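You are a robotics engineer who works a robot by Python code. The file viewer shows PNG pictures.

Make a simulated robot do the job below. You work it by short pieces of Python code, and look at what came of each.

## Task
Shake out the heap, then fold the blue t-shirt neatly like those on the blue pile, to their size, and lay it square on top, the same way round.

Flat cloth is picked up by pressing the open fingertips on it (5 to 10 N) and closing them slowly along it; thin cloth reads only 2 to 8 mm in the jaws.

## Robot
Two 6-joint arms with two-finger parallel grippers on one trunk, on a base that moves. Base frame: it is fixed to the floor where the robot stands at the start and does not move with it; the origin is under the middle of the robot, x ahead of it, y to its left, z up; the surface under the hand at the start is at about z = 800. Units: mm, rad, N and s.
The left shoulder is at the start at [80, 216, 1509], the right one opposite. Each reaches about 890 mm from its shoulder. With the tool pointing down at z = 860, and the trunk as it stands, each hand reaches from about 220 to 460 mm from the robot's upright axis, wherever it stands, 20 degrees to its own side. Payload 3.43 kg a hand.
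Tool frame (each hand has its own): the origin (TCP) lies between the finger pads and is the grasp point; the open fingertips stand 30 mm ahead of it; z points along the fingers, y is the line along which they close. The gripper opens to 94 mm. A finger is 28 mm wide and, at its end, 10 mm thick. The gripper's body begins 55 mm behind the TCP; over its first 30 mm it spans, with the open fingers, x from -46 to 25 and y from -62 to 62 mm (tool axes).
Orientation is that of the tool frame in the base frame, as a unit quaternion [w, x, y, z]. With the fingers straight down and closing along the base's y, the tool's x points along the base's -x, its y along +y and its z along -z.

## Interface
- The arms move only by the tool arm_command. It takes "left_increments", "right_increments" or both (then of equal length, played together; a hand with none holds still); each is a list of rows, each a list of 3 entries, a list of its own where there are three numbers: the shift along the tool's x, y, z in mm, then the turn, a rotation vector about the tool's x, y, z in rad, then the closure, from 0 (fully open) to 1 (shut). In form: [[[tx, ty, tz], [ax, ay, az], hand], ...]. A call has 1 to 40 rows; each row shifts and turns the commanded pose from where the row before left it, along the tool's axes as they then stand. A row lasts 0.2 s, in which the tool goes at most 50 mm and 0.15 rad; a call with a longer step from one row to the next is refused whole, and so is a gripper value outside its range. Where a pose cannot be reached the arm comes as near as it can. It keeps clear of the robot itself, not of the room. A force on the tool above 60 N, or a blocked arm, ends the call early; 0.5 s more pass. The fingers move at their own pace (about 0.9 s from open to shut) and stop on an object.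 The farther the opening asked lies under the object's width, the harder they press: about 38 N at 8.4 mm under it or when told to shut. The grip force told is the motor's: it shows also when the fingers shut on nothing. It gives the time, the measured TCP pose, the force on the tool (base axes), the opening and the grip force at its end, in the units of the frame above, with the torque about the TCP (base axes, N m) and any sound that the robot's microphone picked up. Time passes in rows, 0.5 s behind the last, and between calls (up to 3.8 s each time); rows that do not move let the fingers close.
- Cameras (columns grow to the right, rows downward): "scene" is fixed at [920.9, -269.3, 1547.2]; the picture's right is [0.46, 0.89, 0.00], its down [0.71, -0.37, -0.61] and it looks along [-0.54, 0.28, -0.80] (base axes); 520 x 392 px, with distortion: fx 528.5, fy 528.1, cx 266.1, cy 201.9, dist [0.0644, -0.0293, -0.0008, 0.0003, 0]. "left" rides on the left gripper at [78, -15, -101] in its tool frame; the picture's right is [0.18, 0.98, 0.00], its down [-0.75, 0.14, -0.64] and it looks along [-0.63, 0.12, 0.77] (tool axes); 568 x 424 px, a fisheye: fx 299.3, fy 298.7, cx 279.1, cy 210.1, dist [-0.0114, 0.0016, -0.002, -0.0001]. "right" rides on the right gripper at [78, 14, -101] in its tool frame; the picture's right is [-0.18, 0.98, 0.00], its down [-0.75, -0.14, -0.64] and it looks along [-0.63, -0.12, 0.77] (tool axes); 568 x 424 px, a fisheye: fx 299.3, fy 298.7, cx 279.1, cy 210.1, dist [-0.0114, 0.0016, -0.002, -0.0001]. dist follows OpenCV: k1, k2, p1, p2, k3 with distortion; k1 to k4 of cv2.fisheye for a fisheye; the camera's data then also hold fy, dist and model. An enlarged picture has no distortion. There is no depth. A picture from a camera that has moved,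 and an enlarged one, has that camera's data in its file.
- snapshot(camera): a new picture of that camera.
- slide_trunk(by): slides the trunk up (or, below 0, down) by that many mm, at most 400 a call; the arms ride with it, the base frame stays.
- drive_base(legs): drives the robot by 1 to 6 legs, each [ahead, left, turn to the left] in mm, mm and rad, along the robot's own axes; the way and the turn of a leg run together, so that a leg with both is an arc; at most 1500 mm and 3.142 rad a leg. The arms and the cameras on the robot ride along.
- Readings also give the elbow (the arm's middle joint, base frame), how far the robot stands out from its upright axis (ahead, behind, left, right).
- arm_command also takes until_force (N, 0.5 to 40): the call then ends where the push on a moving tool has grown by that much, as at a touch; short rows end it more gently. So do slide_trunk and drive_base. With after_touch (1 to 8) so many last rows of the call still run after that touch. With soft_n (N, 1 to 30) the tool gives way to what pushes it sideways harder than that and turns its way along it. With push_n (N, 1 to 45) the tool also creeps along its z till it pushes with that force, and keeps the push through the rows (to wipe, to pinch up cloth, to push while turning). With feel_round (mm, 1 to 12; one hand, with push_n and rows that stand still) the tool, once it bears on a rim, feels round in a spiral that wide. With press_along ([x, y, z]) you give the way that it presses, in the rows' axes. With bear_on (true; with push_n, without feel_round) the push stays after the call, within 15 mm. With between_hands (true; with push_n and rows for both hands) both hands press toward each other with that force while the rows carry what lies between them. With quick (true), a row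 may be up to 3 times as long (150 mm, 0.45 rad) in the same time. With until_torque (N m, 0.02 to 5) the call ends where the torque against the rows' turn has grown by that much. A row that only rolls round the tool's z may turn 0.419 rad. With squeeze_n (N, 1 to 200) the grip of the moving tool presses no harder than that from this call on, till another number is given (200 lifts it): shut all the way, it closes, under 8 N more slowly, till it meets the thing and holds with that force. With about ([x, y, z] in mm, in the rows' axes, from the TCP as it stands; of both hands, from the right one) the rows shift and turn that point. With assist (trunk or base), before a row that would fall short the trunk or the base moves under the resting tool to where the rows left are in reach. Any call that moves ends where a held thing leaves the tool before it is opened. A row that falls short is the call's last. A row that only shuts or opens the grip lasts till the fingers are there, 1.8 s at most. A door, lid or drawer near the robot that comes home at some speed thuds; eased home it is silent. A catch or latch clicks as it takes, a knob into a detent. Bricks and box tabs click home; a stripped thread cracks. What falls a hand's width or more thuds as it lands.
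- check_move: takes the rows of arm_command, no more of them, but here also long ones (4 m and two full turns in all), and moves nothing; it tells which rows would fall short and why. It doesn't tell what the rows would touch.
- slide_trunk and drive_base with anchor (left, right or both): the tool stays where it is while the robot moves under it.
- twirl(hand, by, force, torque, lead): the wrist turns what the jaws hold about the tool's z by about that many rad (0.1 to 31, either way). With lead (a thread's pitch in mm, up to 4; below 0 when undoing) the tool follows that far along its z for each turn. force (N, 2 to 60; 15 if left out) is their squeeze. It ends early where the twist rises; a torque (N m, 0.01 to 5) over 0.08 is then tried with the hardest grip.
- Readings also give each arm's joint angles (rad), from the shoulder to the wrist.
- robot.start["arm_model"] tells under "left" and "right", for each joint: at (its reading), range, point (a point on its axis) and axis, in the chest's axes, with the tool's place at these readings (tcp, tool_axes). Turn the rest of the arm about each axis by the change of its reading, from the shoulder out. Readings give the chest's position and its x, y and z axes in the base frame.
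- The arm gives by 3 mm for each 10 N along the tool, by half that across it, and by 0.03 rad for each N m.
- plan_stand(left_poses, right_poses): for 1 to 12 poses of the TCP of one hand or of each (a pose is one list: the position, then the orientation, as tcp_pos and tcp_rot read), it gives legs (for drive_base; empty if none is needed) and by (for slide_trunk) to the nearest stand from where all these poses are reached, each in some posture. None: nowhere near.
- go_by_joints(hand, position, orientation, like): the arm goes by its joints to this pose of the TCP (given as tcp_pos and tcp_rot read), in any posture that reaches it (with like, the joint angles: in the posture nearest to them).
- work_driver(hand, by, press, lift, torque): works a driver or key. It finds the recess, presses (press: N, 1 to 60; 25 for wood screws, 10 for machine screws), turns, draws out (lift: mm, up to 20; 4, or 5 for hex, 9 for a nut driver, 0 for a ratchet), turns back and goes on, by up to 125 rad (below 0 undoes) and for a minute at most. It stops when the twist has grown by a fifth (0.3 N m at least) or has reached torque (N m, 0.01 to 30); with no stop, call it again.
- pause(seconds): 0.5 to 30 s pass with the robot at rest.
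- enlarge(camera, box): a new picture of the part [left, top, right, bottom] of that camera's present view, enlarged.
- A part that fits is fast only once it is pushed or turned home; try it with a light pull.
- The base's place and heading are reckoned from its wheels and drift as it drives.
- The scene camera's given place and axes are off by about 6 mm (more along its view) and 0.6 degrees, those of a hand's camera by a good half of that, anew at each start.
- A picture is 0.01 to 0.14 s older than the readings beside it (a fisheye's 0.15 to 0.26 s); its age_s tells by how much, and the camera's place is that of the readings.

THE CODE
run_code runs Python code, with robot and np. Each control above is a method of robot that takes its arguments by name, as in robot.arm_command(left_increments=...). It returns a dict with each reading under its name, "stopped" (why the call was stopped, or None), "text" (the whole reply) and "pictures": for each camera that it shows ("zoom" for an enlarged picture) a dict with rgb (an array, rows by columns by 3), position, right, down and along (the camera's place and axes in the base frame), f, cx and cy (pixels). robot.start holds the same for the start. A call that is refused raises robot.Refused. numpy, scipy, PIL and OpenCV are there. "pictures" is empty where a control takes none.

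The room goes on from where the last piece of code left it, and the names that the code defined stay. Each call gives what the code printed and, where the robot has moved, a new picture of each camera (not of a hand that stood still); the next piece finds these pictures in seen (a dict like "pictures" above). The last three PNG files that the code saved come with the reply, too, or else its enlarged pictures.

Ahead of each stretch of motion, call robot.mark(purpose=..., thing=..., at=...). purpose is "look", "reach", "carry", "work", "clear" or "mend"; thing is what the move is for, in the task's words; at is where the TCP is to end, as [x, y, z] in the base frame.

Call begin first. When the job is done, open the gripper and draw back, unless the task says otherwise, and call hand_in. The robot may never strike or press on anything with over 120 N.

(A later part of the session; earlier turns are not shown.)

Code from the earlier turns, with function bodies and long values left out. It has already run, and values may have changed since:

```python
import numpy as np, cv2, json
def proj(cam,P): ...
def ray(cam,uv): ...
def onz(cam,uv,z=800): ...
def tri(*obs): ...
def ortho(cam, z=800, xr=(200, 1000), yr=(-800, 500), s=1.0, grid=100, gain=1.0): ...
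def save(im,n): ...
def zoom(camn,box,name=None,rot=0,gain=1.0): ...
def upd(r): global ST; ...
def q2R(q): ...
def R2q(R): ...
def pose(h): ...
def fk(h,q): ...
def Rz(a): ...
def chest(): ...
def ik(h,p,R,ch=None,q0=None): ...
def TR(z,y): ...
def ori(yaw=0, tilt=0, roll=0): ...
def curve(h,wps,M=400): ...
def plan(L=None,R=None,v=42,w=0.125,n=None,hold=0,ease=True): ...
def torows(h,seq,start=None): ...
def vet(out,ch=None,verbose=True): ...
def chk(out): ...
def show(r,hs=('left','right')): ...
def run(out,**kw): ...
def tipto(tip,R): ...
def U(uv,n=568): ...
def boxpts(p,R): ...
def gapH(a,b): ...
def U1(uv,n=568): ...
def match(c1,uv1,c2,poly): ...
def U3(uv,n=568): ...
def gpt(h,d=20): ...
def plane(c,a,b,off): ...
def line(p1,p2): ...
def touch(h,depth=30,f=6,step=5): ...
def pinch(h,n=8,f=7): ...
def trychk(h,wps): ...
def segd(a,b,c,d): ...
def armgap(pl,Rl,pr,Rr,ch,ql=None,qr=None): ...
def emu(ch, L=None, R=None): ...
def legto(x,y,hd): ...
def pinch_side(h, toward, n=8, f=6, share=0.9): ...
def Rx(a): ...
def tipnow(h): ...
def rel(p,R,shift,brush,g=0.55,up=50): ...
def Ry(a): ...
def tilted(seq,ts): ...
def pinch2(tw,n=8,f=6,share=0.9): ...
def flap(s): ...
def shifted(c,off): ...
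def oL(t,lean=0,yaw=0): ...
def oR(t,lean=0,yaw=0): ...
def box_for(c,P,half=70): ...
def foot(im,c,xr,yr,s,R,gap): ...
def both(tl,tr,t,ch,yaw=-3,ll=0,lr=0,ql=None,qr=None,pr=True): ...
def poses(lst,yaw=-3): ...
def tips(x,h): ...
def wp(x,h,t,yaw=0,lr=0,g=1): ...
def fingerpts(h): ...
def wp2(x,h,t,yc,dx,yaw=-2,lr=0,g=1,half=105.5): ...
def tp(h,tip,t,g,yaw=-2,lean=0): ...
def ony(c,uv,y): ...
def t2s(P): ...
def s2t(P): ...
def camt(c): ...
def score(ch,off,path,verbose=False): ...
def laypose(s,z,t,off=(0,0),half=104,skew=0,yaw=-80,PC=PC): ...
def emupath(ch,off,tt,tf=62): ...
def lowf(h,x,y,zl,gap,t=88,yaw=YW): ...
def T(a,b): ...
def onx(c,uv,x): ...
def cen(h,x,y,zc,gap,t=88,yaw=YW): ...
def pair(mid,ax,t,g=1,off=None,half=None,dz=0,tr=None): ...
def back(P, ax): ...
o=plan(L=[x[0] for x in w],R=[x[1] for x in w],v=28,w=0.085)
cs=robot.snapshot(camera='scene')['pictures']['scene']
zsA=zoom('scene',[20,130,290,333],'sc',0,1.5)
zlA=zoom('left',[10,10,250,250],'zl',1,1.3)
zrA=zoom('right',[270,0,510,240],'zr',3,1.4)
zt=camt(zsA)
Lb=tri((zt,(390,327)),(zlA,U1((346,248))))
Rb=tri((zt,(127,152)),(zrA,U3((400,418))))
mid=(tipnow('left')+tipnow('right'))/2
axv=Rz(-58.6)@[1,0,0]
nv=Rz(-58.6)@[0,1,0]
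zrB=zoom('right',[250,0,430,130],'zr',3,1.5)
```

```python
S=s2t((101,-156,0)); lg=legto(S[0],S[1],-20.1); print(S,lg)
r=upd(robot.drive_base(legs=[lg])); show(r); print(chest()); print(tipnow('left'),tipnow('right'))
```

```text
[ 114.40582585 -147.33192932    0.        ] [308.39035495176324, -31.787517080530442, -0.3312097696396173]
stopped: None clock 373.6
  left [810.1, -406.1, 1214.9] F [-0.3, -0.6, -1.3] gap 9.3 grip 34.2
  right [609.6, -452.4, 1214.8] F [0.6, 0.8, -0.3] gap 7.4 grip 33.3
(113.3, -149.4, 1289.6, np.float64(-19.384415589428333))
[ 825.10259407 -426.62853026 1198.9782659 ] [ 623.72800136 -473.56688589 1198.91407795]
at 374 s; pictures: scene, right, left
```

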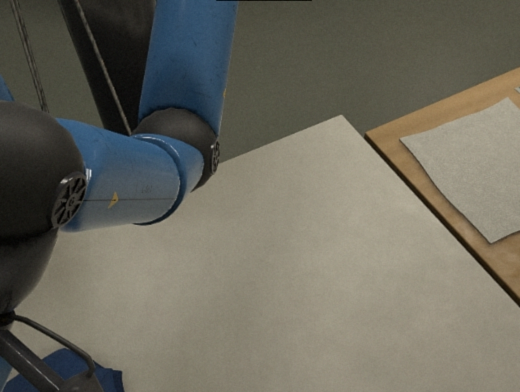

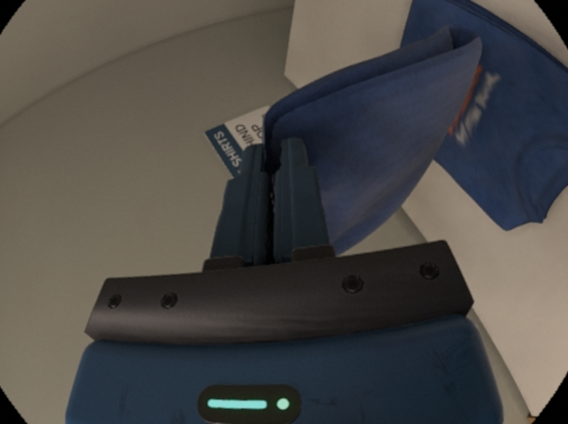

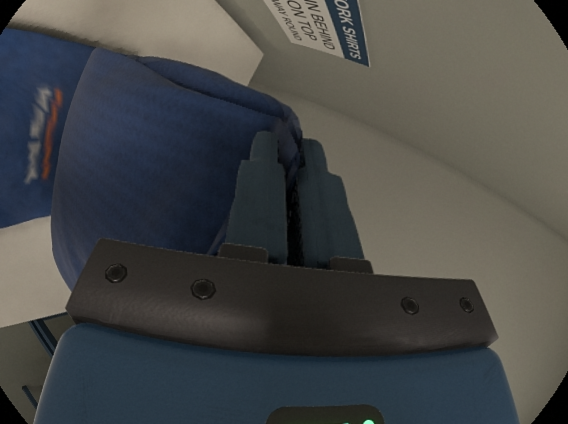

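```python
clB=robot.snapshot(camera='left')['pictures']['left']; crB=robot.snapshot(camera='right')['pictures']['right']
xr=(500,1000); yr=(-720,-220)
save(np.hstack([ortho(clB,840,xr,yr,1.6,50,1.5),ortho(crB,840,xr,yr,1.6,50,1.7)]),'os')
zlB=zoom('left',[0,0,220,260],'zl',1,1.6); zrB=zoom('right',[348,0,568,260],'zr',3,1.8)
print(clB['position'],crB['position'],zlB['rgb'].shape)
```

```text
[ 816.7 -284.3 1256.1] [ 492.5 -418.4 1256.1] (568, 568, 3)
at 375 s; pictures: os.png, zl.png, zr.png
```

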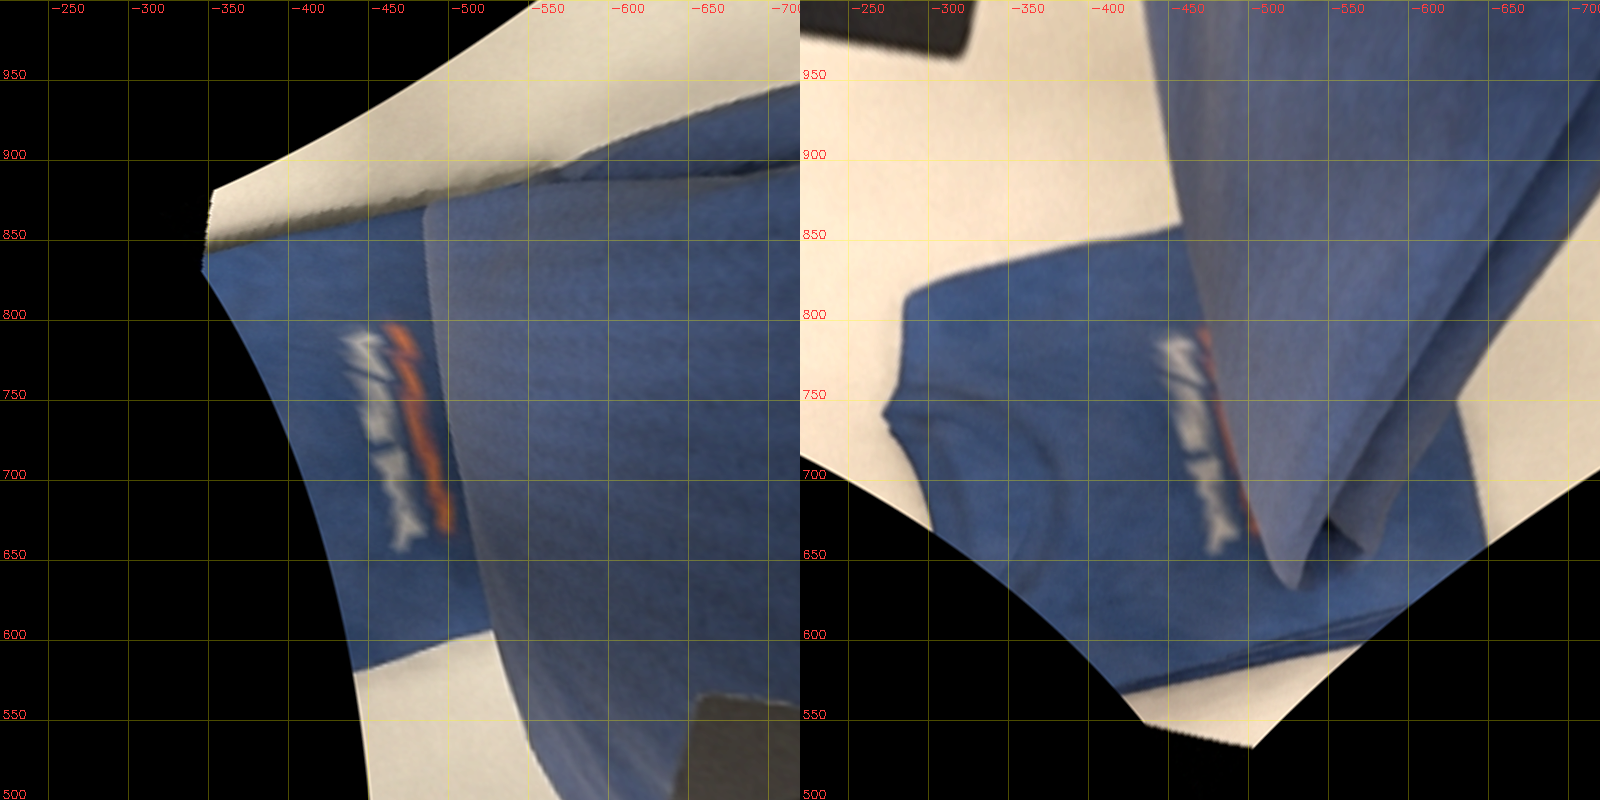

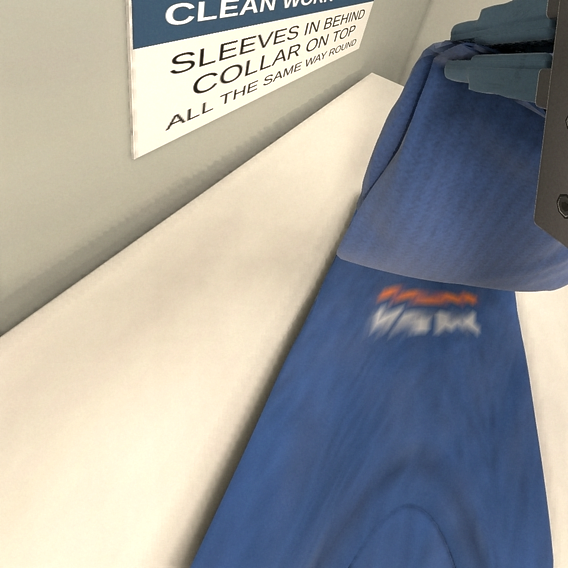

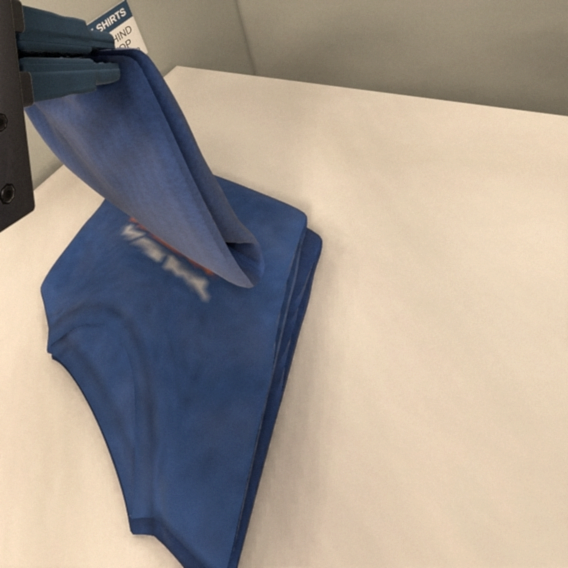

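```python
zl2=zoom('left',[0,0,150,200],None); zr2=zoom('right',[418,0,568,240],None)
save(np.hstack([ortho(zlB,832,xr,yr,1.6,50,1.5),ortho(zrB,832,xr,yr,1.6,50,1.7)]),'os')
save(np.hstack([ortho(zlB,853,xr,yr,1.6,50,1.5),ortho(zrB,853,xr,yr,1.6,50,1.7)]),'os2')
print('bar near end',T((zlB,U1((476,298))),(zrB,U3((214,277)))))
print('text near',T((zlB,U1((480,332))),(zrB,U3((207,298)))))
print('text far',T((zlB,U1((373,330))),(zrB,U3((123,233)))))
```

```text
bar near end (array([ 665., -505.,  833.]), 0.0)
text near (array([ 654., -475.,  837.]), 4.3)
text far (array([ 787., -443.,  834.]), 3.4)
at 375 s; pictures: os.png, os2.png
```

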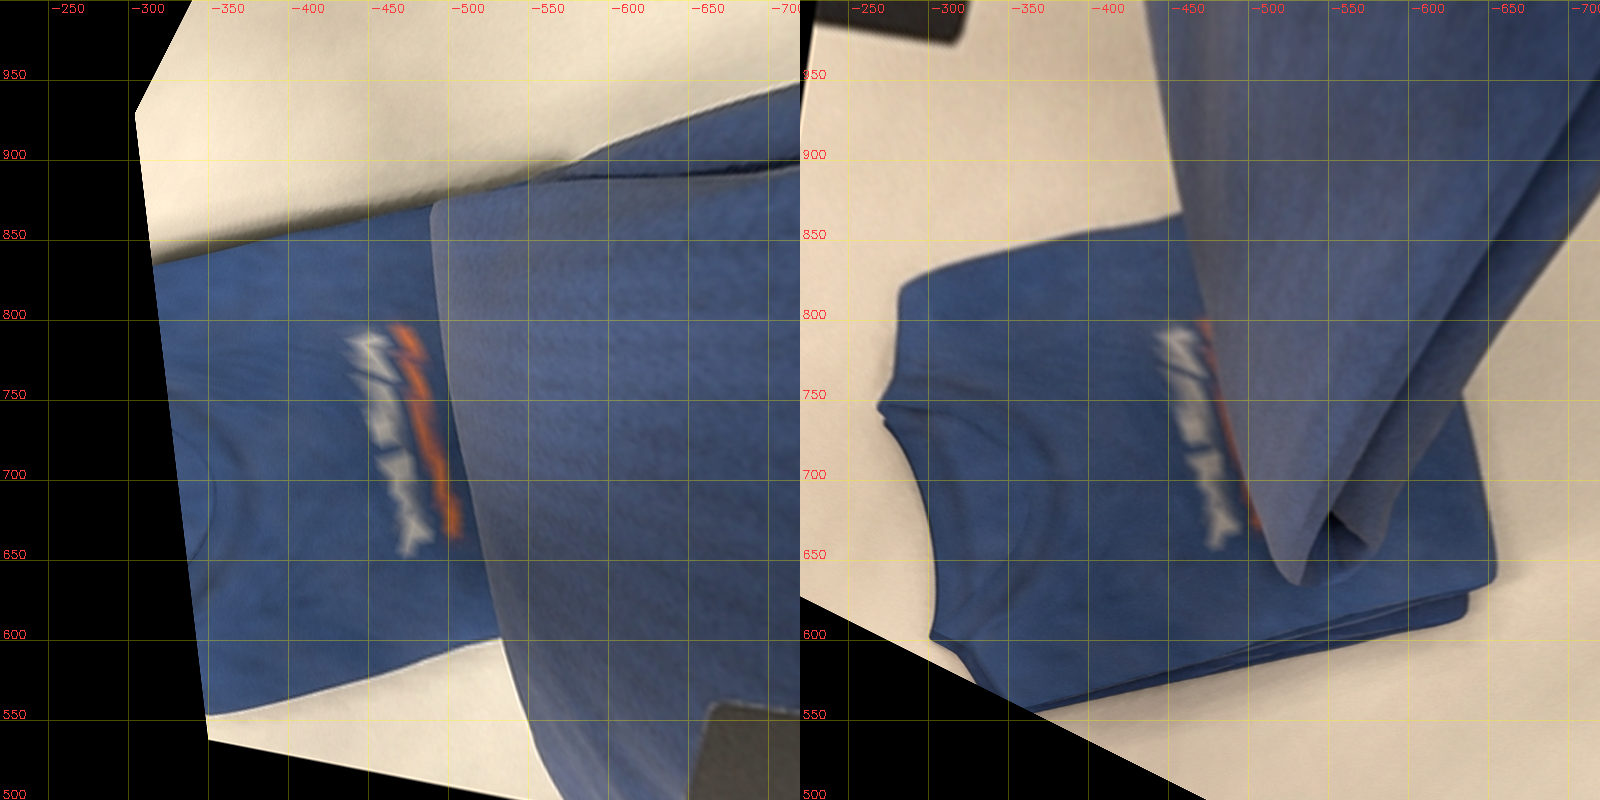

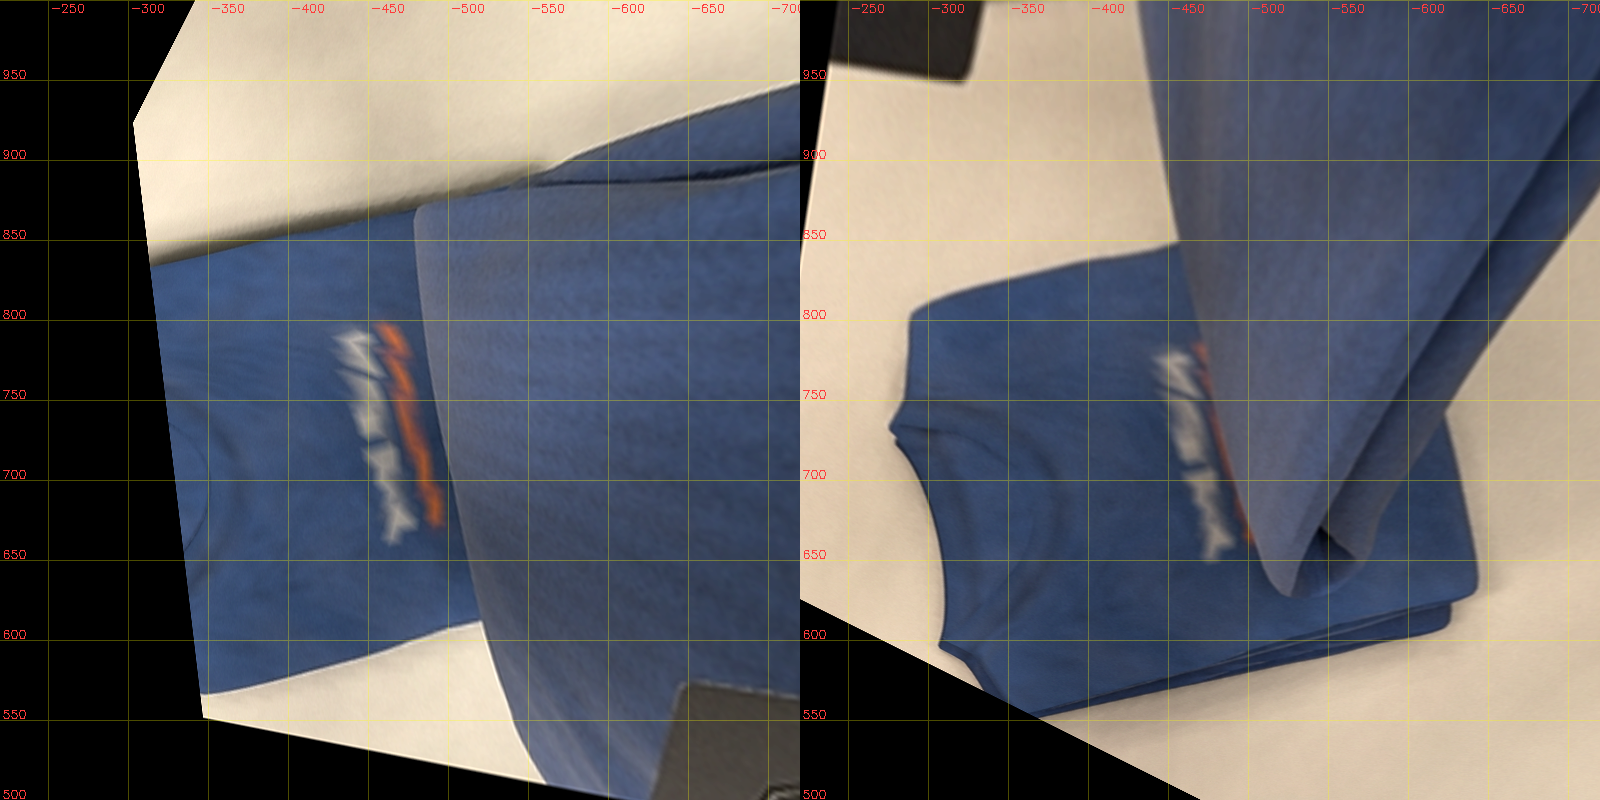

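```python
from scipy.optimize import minimize
def shape(h,tilt,lb,L=295.,N=30,x0=None):
    ds=L/N; EI=lb**3; th0=np.radians(tilt)  # angle from straight down, toward the fold end
    def xy(t): return np.cumsum(np.sin(t))*ds, h-np.cumsum(np.cos(t))*ds
    def E(t):
        x,z=xy(t); k=np.diff(np.r_[th0,t]); k[0]*=np.sqrt(2)
        return (0.5*EI*np.sum(k**2)/ds+np.sum(z)*ds+0.5*20*np.sum(np.minimum(z,0)**2)*ds)/1e4
    s=minimize(E,np.full(N,0.5) if x0 is None else x0,method='BFGS'); x,z=xy(s.x); return x,z,s.x
for lb in(45,65,90):
    x,z,t=shape(400,58,lb); print('lb',lb,'free: ahead %.0f drop %.0f'%(x[-1],400-z[-1]))
    out=[]
    for h in(280,270,255,235,205,170,130,90,55,25,10):
        x,z,t=shape(h,58 if h>100 else 62,lb,x0=t+0.02); out.append((h,round(x[-1])))
    print(out)
clC=robot.snapshot(camera='left')['pictures']['left']; crC=robot.snapshot(camera='right')['pictures']['right']
zlC=zoom('left',[0,0,220,260],'zl',1,1.6); zrC=zoom('right',[348,0,568,260],'zr',3,1.8)
```

```text
lb 45 free: ahead 17 drop 291
[(280, 64), (270, 80), (255, 97), (235, 113), (205, 144), (170, 180), (130, 221), (90, 256), (55, 278), (25, 290), (10, 293)]
lb 65 free: ahead 33 drop 287
[(280, 76), (270, 102), (255, 126), (235, 149), (205, 172), (170, 204), (130, 237), (90, 265), (55, 281), (25, 291), (10, 293)]
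lb 90 free: ahead 60 drop 281
[(280, 66), (270, 107), (255, 142), (235, 172), (205, 202), (170, 226), (130, 249), (90, 270), (55, 283), (25, 291), (10, 293)]
at 375 s; pictures: zl.png, zr.png
```

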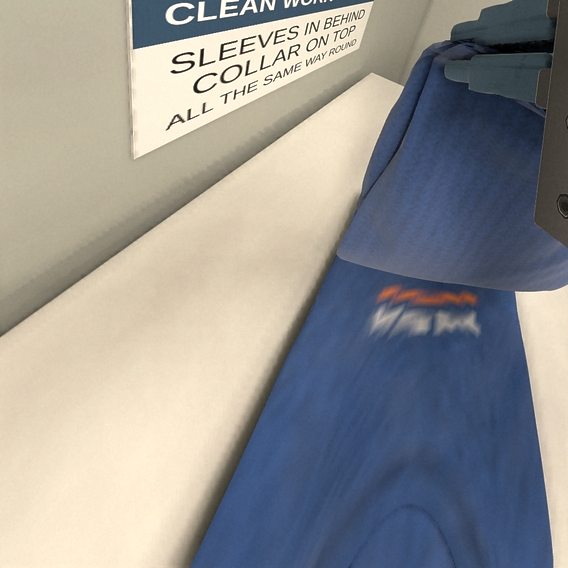

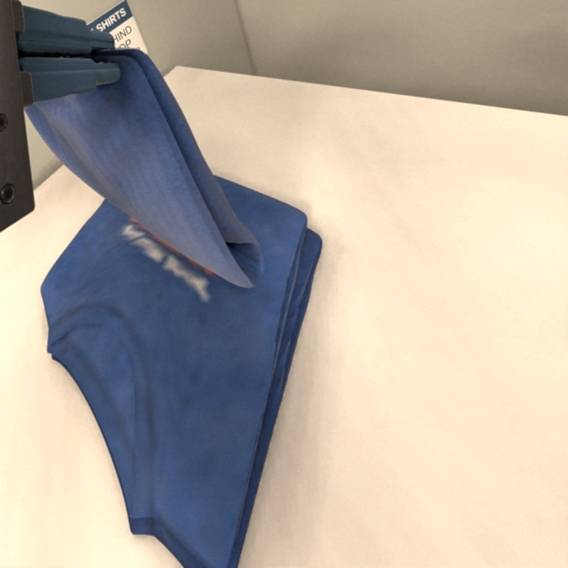

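```python
AXD=-76.7; AXt=Rz(AXD)@[1,0,0]; LTt=Rz(AXD)@[0,1,0]
def al(P): P=np.array(P,float); return np.round([P@AXt,P@LTt,P[2]],1)
def lay(a,z,t,lat=599.5,g=1,ax=AXD,**kw): return pair(AXt*a+LTt*lat+[0,0,z],ax,t,g,**kw)
print(al((tipnow('left')+tipnow('right'))/2))
w=[lay(680,1195,59),lay(730,1172,60),lay(735,1140,60),lay(712,1127,60),lay(680,1120,60),lay(652,1106,60),lay(626,1087,60),lay(602,1058,60)]
o=plan(L=[x[0] for x in w],R=[x[1] for x in w],v=17)
vet(o); r=chk(o)
w2=[lay(570,1020,60),lay(540,980,60),lay(514,937,61),lay(497,897,62),lay(485,866,63),lay(478,848,63),lay(450,885,63),lay(425,900,63),lay(425,960,58)]
print(emu(chest(),[x[0][:2] for x in w+w2],[x[1][:2] for x in w+w2]))
```

```text
[ 604.7  601.4 1198.9]
left rows 24 ik err 0.0 dq 0.09 elbow zmin 1022 q [-0.24  0.64  0.    1.55  0.33 -1.19 -1.88] elbow [ 467. -107. 1022.]
right rows 24 ik err 0.0 dq 0.04 elbow zmin 962 q [-0.53  0.35  0.    2.06 -0.94 -1.72 -0.9 ] elbow [ 274. -349.  962.]
check: every row is in reach
every row is in reach
at 375 s; pictures: scene
```

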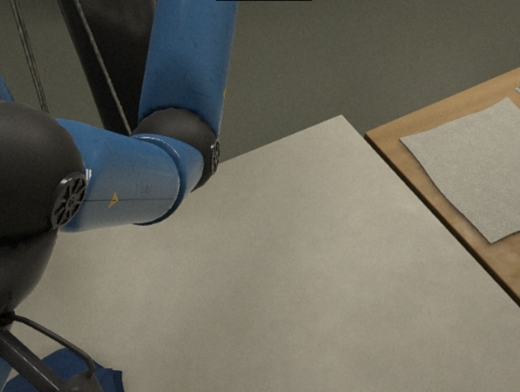

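```python
def lay(a,z,t,lat=597.5,g=1,ax=AXD,**kw): return pair(AXt*a+LTt*lat+[0,0,z],ax,t,g,**kw)
w=[lay(680,1193,59),lay(722,1170,60),lay(732,1140,60)]
o=plan(L=[x[0] for x in w],R=[x[1] for x in w],v=18,hold=2)
vet(o); r=chk(o)
if 'every row' in r['text']:
    r=run(o); print(al(tipnow('left')),al(tipnow('right')))
```

```text
left rows 14 ik err 0.0 dq 0.07 elbow zmin 1099 q [-0.39  1.04  0.    1.04  0.2  -1.04 -1.78] elbow [ 508. -192. 1137.]
right rows 14 ik err 0.0 dq 0.04 elbow zmin 1004 q [-0.22  0.57  0.    2.03 -0.72 -1.71 -1.17] elbow [ 341. -406. 1004.]
check: every row is in reach
stopped: None clock 378.8
  left [834.8, -530.0, 1155.2] F [-0.8, -0.1, -1.2] gap 9.3 grip 34.2
  right [633.8, -577.2, 1155.0] F [2.2, 1.8, 1.3] gap 7.4 grip 33.8
[ 731.5  700.9 1140.1] [ 731.8  493.2 1139.9]
at 379 s; pictures: scene, right, left
```

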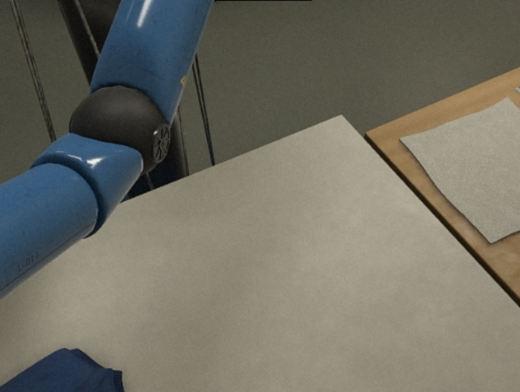

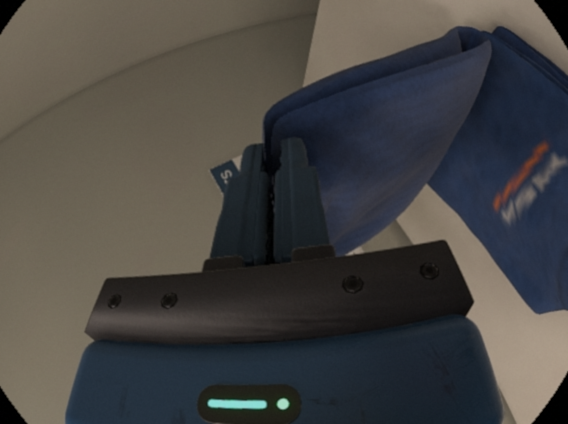

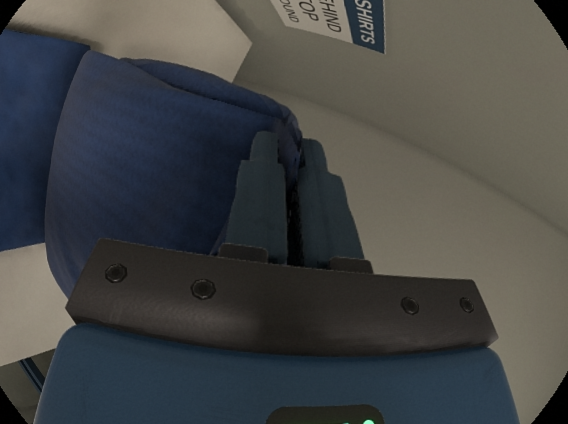

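```python
zlD=zoom('left',[0,0,200,220],'zl',1,1.6); zrD=zoom('right',[400,0,568,170],'zr',3,1.8)
def orthoP(c,z,ar=(400,860),lr=(400,800),s=1.8,grid=20,gain=1.6):
    # view in the pile's axes: up = toward the fold, left = the far side
    d=dict(c); M=Rz(-AXD); d['position']=M@c['position']
    for k in('right','down','along'): d[k]=M@c[k]
    return ortho(d,z,ar,lr,s,grid,gain)
save(np.hstack([orthoP(zlD,846,(560,900)),orthoP(zrD,846,(560,900))]),'os')
print(al(zlD['position']),al(zrD['position']))
```

```text
[ 589.8  723.  1193.7] [ 647.1  377.6 1192.7]
at 379 s; pictures: zl.png, zr.png, os.png
```

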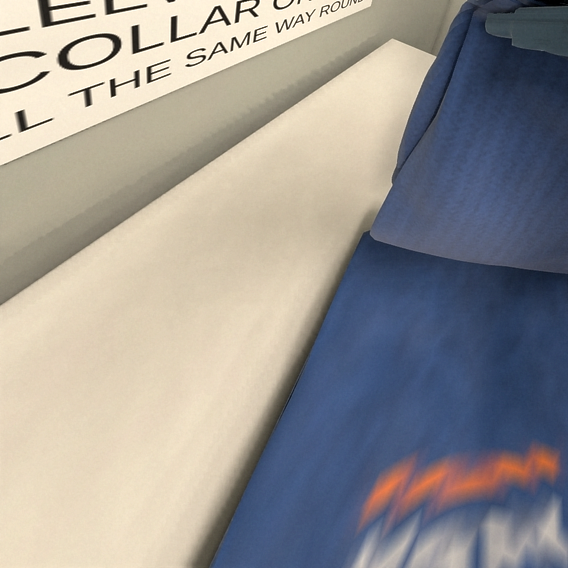

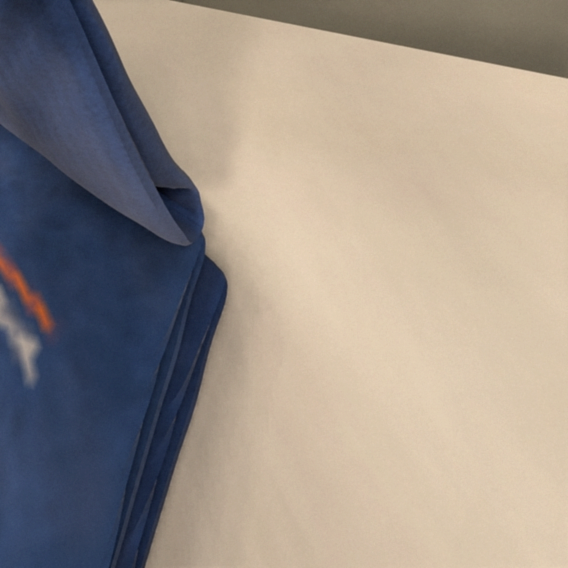

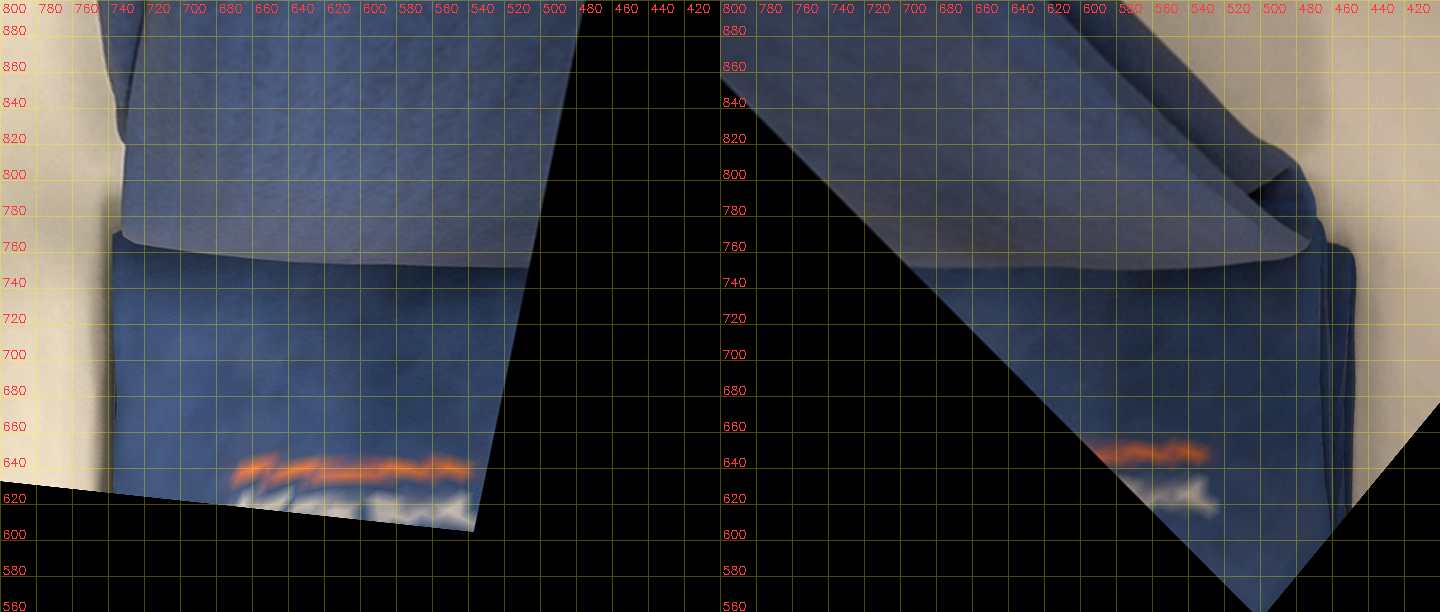

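```python
w=[lay(715,1132,60),lay(680,1121,60),lay(648,1105,60),lay(621,1086,60),lay(597,1057,60),lay(568,1020,60),lay(545,988,60)]
o=plan(L=[x[0] for x in w],R=[x[1] for x in w],v=18)
vet(o); r=chk(o)
if 'every row' in r['text']:
    r=run(o); print(al(tipnow('left')),al(tipnow('right')))
    zlE=zoom('left',[40,0,280,240],'zl',1,1.6); zrE=zoom('right',[320,0,540,220],'zr',3,1.8)
    save(np.hstack([orthoP(zlE,850,(480,900)),orthoP(zrE,850,(480,900))]),'os')
    print(al(zlE['position']),al(zrE['position']))
```

```text
left rows 18 ik err 0.0 dq 0.07 elbow zmin 980 q [-0.16  0.45  0.    1.63  0.41 -1.12 -1.98] elbow [428. -65. 980.]
right rows 18 ik err 0.0 dq 0.04 elbow zmin 946 q [-0.67  0.24  0.    1.97 -1.01 -1.69 -0.67] elbow [ 231. -339.  946.]
check: every row is in reach
stopped: None clock 382.9
  left [792.6, -348.4, 1002.7] F [0.6, -0.6, 0.1] gap 9.3 grip 34.5
  right [591.7, -395.3, 1002.5] F [1.7, -0.1, 2.5] gap 7.4 grip 33.3
[545.4 701.5 987.9] [545.2 493.9 987.5]
[ 403.4  725.  1039.3] [ 459.9  379.1 1040.6]
at 383 s; pictures: scene, right, left, zl.png, zr.png, os.png
```

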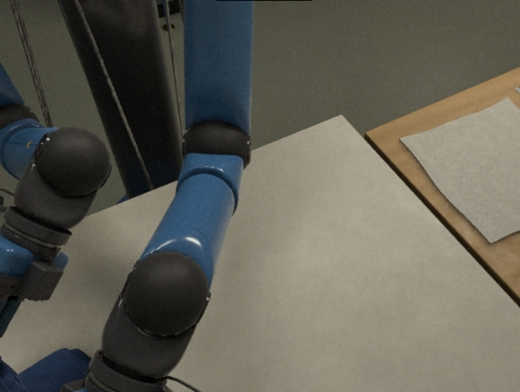

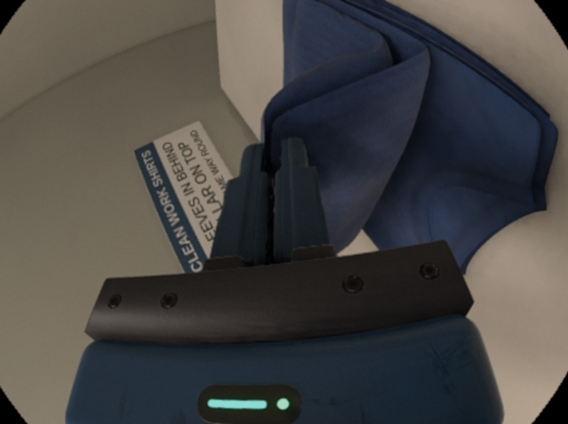

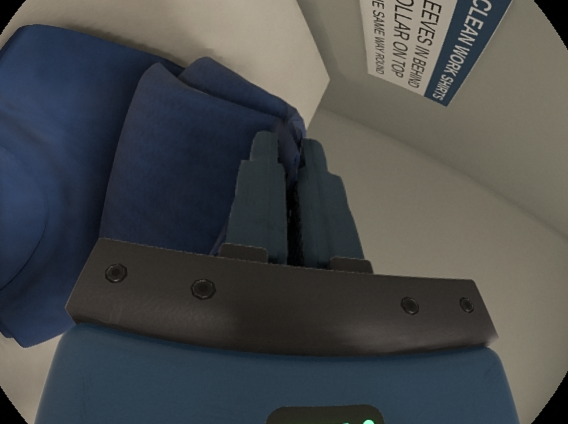

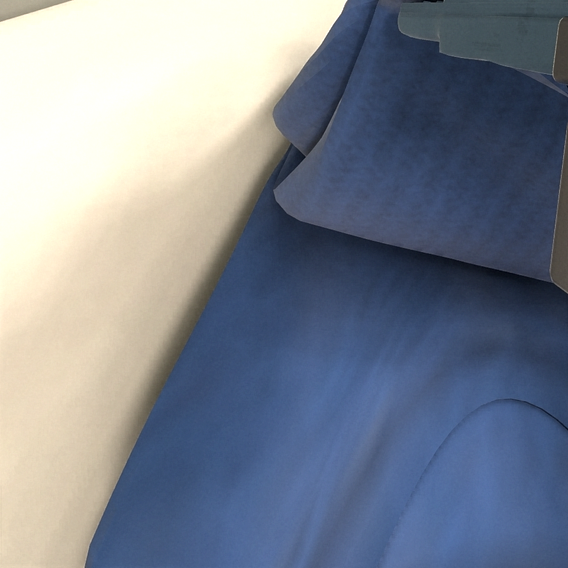

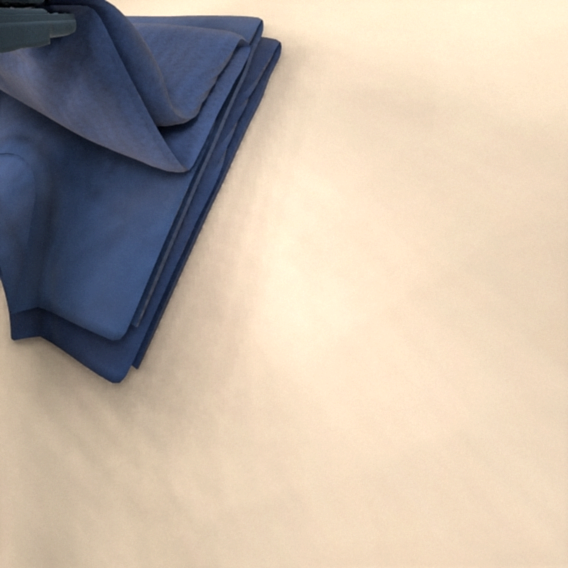

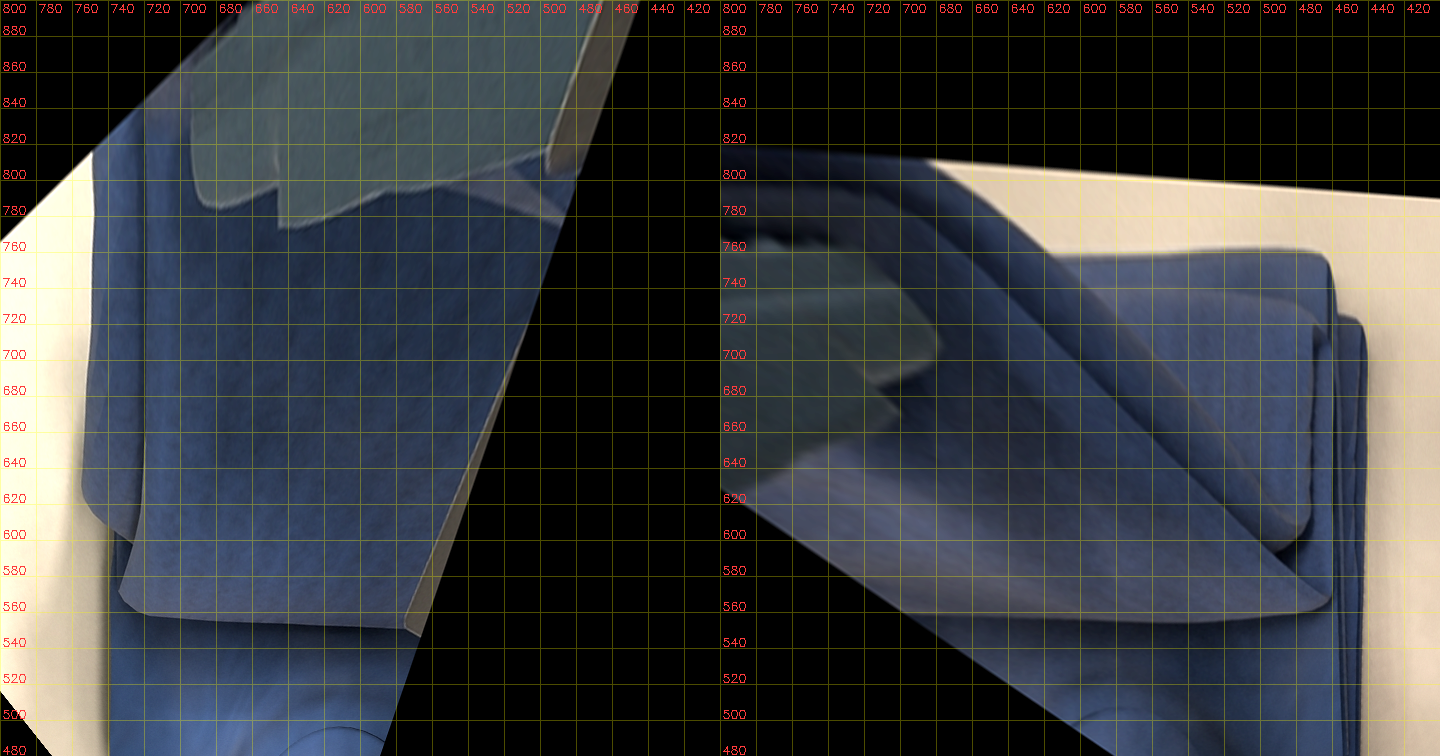

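```python
w=[lay(600,1045,60),lay(660,1108,60),lay(700,1146,60),lay(730,1152,60),lay(743,1138,60)]
o=plan(L=[x[0] for x in w],R=[x[1] for x in w],v=22,hold=3)
vet(o); r=chk(o)
if 'every row' in r['text']:
    robot.mark(purpose='mend',thing='set the fold of the blue t-shirt on the far edge of the pile',at=[float(x) for x in w[-1][0][0]])
    r=run(o); print(al(tipnow('left')),al(tipnow('right')))
```

```text
left rows 20 ik err 0.0 dq 0.09 elbow zmin 982 q [-0.4   1.07  0.    0.96  0.2  -1.   -1.78] elbow [ 508. -197. 1148.]
right rows 20 ik err 0.0 dq 0.05 elbow zmin 947 q [-0.19  0.57  0.    2.01 -0.7  -1.69 -1.17] elbow [ 341. -412. 1005.]
check: every row is in reach
stopped: None clock 387.4
  left [838.4, -541.1, 1152.2] F [-0.6, -0.5, 0.2] gap 9.3 grip 34.1
  right [636.1, -587.8, 1153.2] F [1.5, 3.6, 1.7] gap 7.4 grip 33.4
[ 743.3  701.8 1137.2] [ 742.7  492.8 1138.2]
at 388 s; pictures: scene, right, left
```

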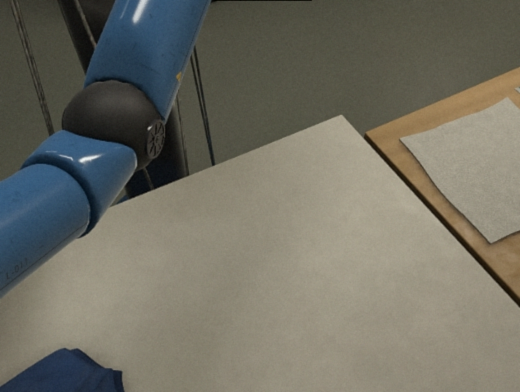

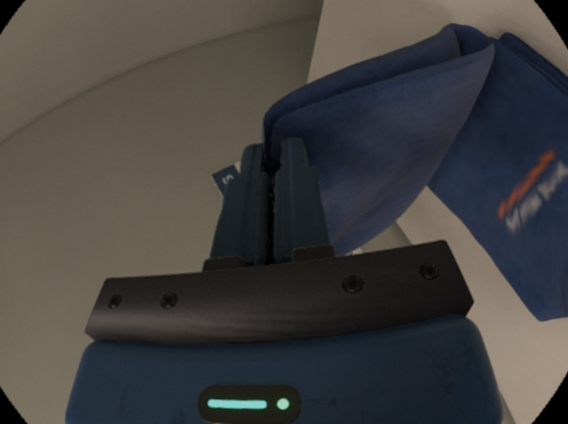

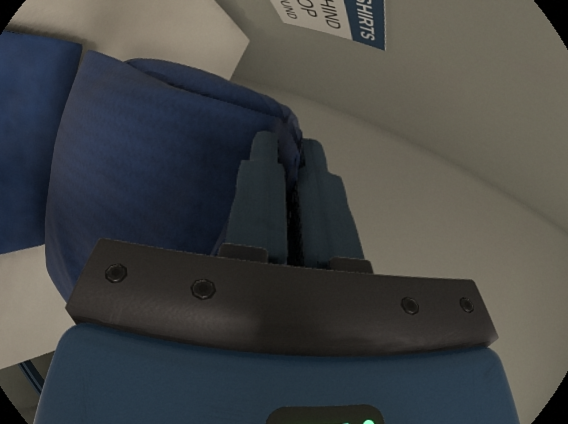

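```python
zlF=zoom('left',[0,0,200,220],'zl',1,1.6); zrF=zoom('right',[400,0,568,170],'zr',3,1.8)
save(np.hstack([orthoP(zlF,840,(560,900)),orthoP(zrF,840,(560,900))]),'os')
print(al(zlF['position']),al(zrF['position']))
```

```text
[ 601.4  725.  1190. ] [ 657.4  377.9 1191.3]
at 389 s; pictures: zl.png, zr.png, os.png
```

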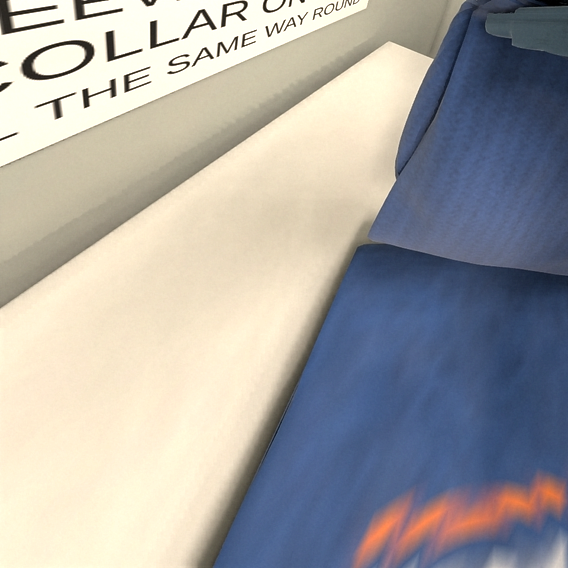

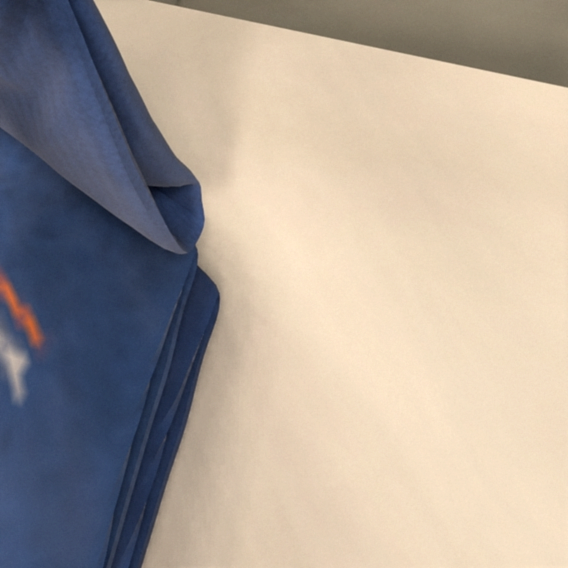

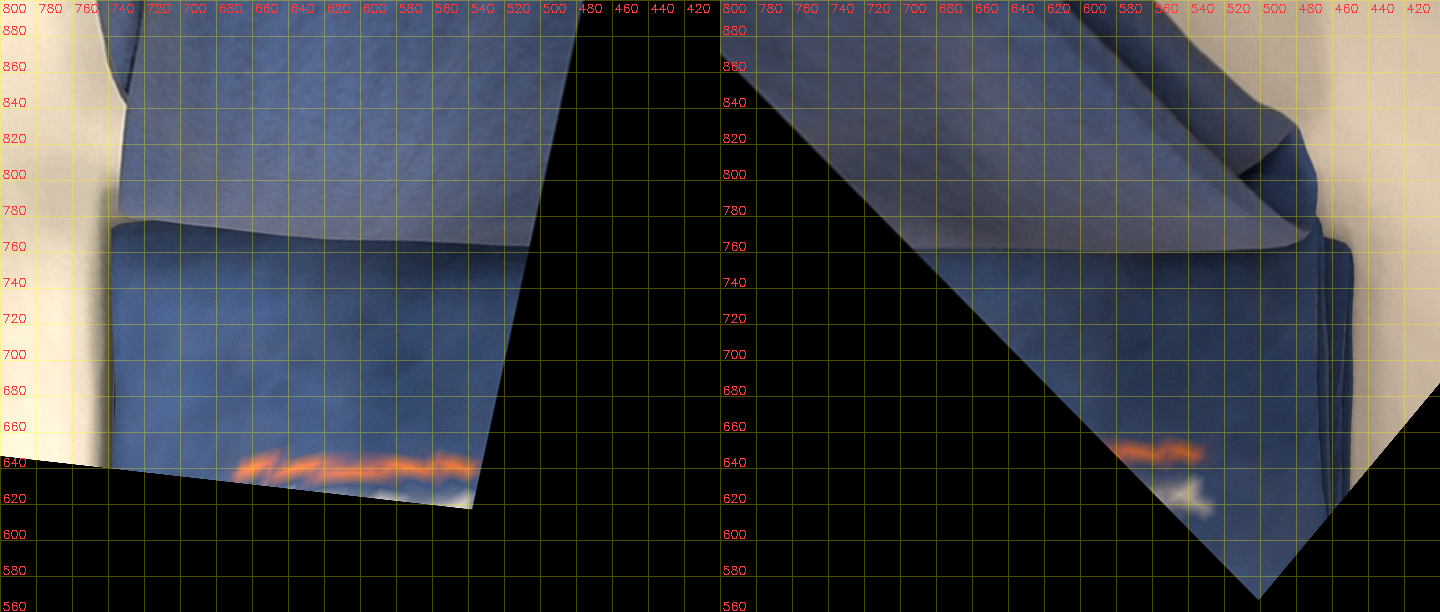

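```python
w=[lay(742,1117,60),lay(724,1094,60),lay(678,1049,60),lay(604,985,60)]
o=plan(L=[x[0] for x in w],R=[x[1] for x in w],v=18)
vet(o); r=chk(o)
if 'every row' in r['text']:
    robot.mark(purpose='carry',thing='lay the folded blue t-shirt on the blue pile',at=[780.0,-285.0,865.0])
    r=run(o); print(al(tipnow('left')),al(tipnow('right')))
    zlE2=zoom('left',[40,0,280,240],'zl',1,1.6); zrE2=zoom('right',[300,0,520,220],'zr',3,1.8)
    save(np.hstack([orthoP(zlE2,850,(480,900)),orthoP(zrE2,850,(480,900))]),'os')
    print(al(zlE2['position']),al(zrE2['position']))
```

```text
left rows 16 ik err 0.0 dq 0.06 elbow zmin 1003 q [-0.25  0.56  0.    1.44  0.35 -1.01 -1.94] elbow [ 446.  -96. 1003.]
right rows 16 ik err 0.0 dq 0.04 elbow zmin 945 q [-0.53  0.23  0.    1.97 -0.92 -1.59 -0.73] elbow [ 232. -357.  945.]
check: every row is in reach
stopped: None clock 392.3
  left [805.3, -405.3, 1000.2] F [-0.5, -0.7, -0.5] gap 9.3 grip 34.3
  right [605.2, -453.2, 999.7] F [1.7, 0.7, 1.8] gap 7.4 grip 33.3
[603.5 700.9 985.2] [604.7 493.7 984.7]
[ 461.4  723.1 1038.2] [ 519.2  378.7 1037.8]
at 393 s; pictures: scene, right, left, zl.png, zr.png, os.png
```

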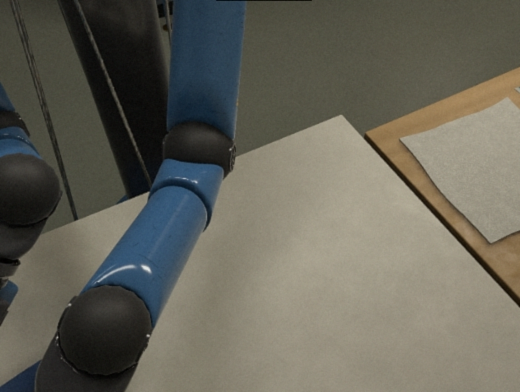

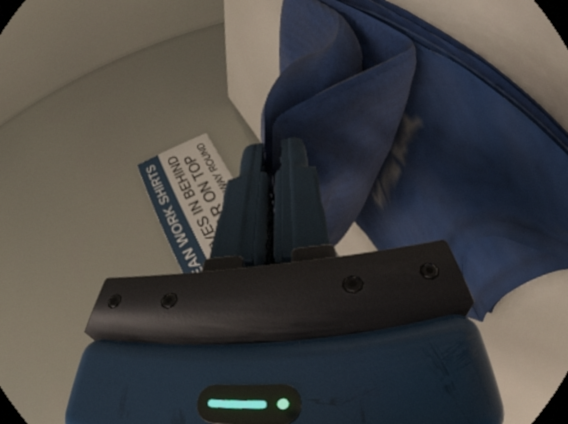

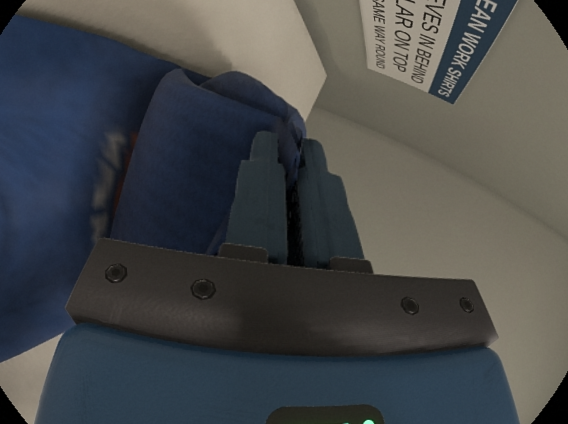

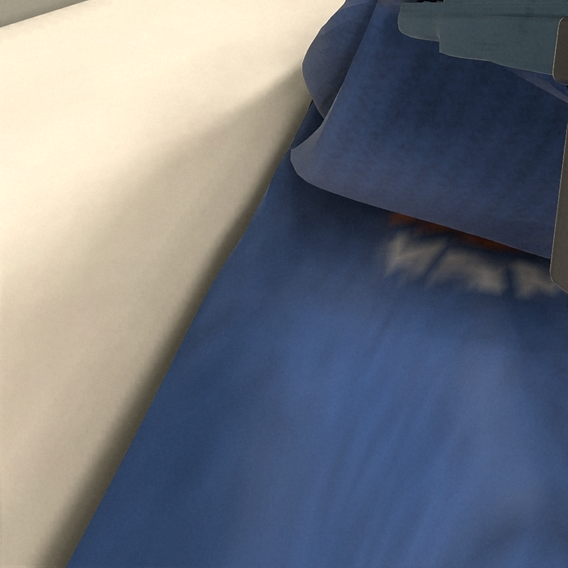

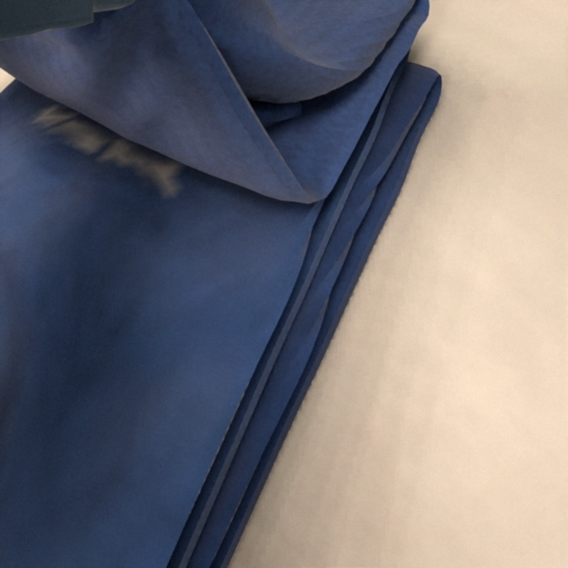

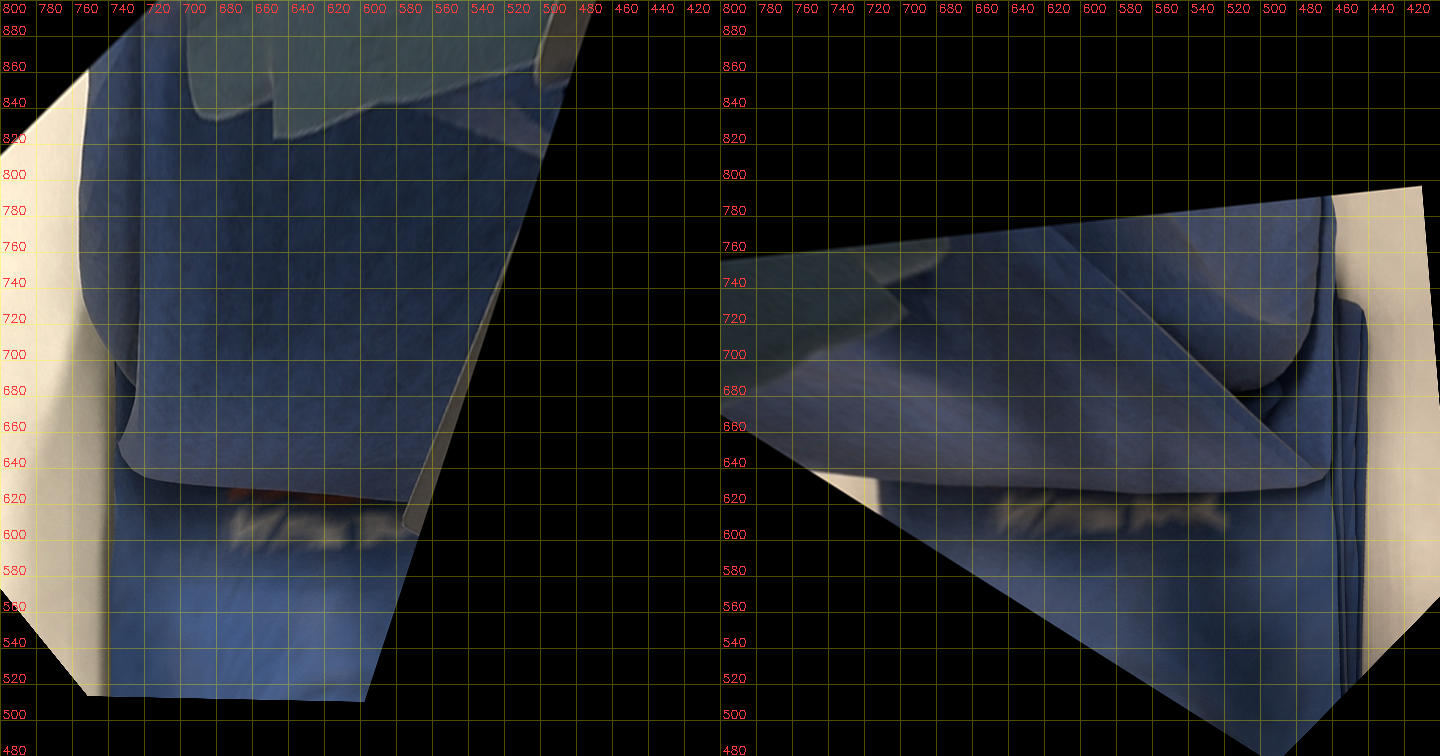

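```python
bx=box_for(seen['right'],AXt*770+LTt*470+[0,0,845],60); print(bx)
bx=[bx[0],max(0,bx[1]),bx[2],max(0,bx[1])+120]
zrG=zoom('right',[250,0,410,60],'zr',3,1.8)
save(np.hstack([orthoP(zrG,840,(640,900),(420,620),3),orthoP(zrG,860,(640,900),(420,620),3)]),'os')
```

```text
[251, -62, 371, 57]
at 393 s; pictures: zr.png, os.png
```

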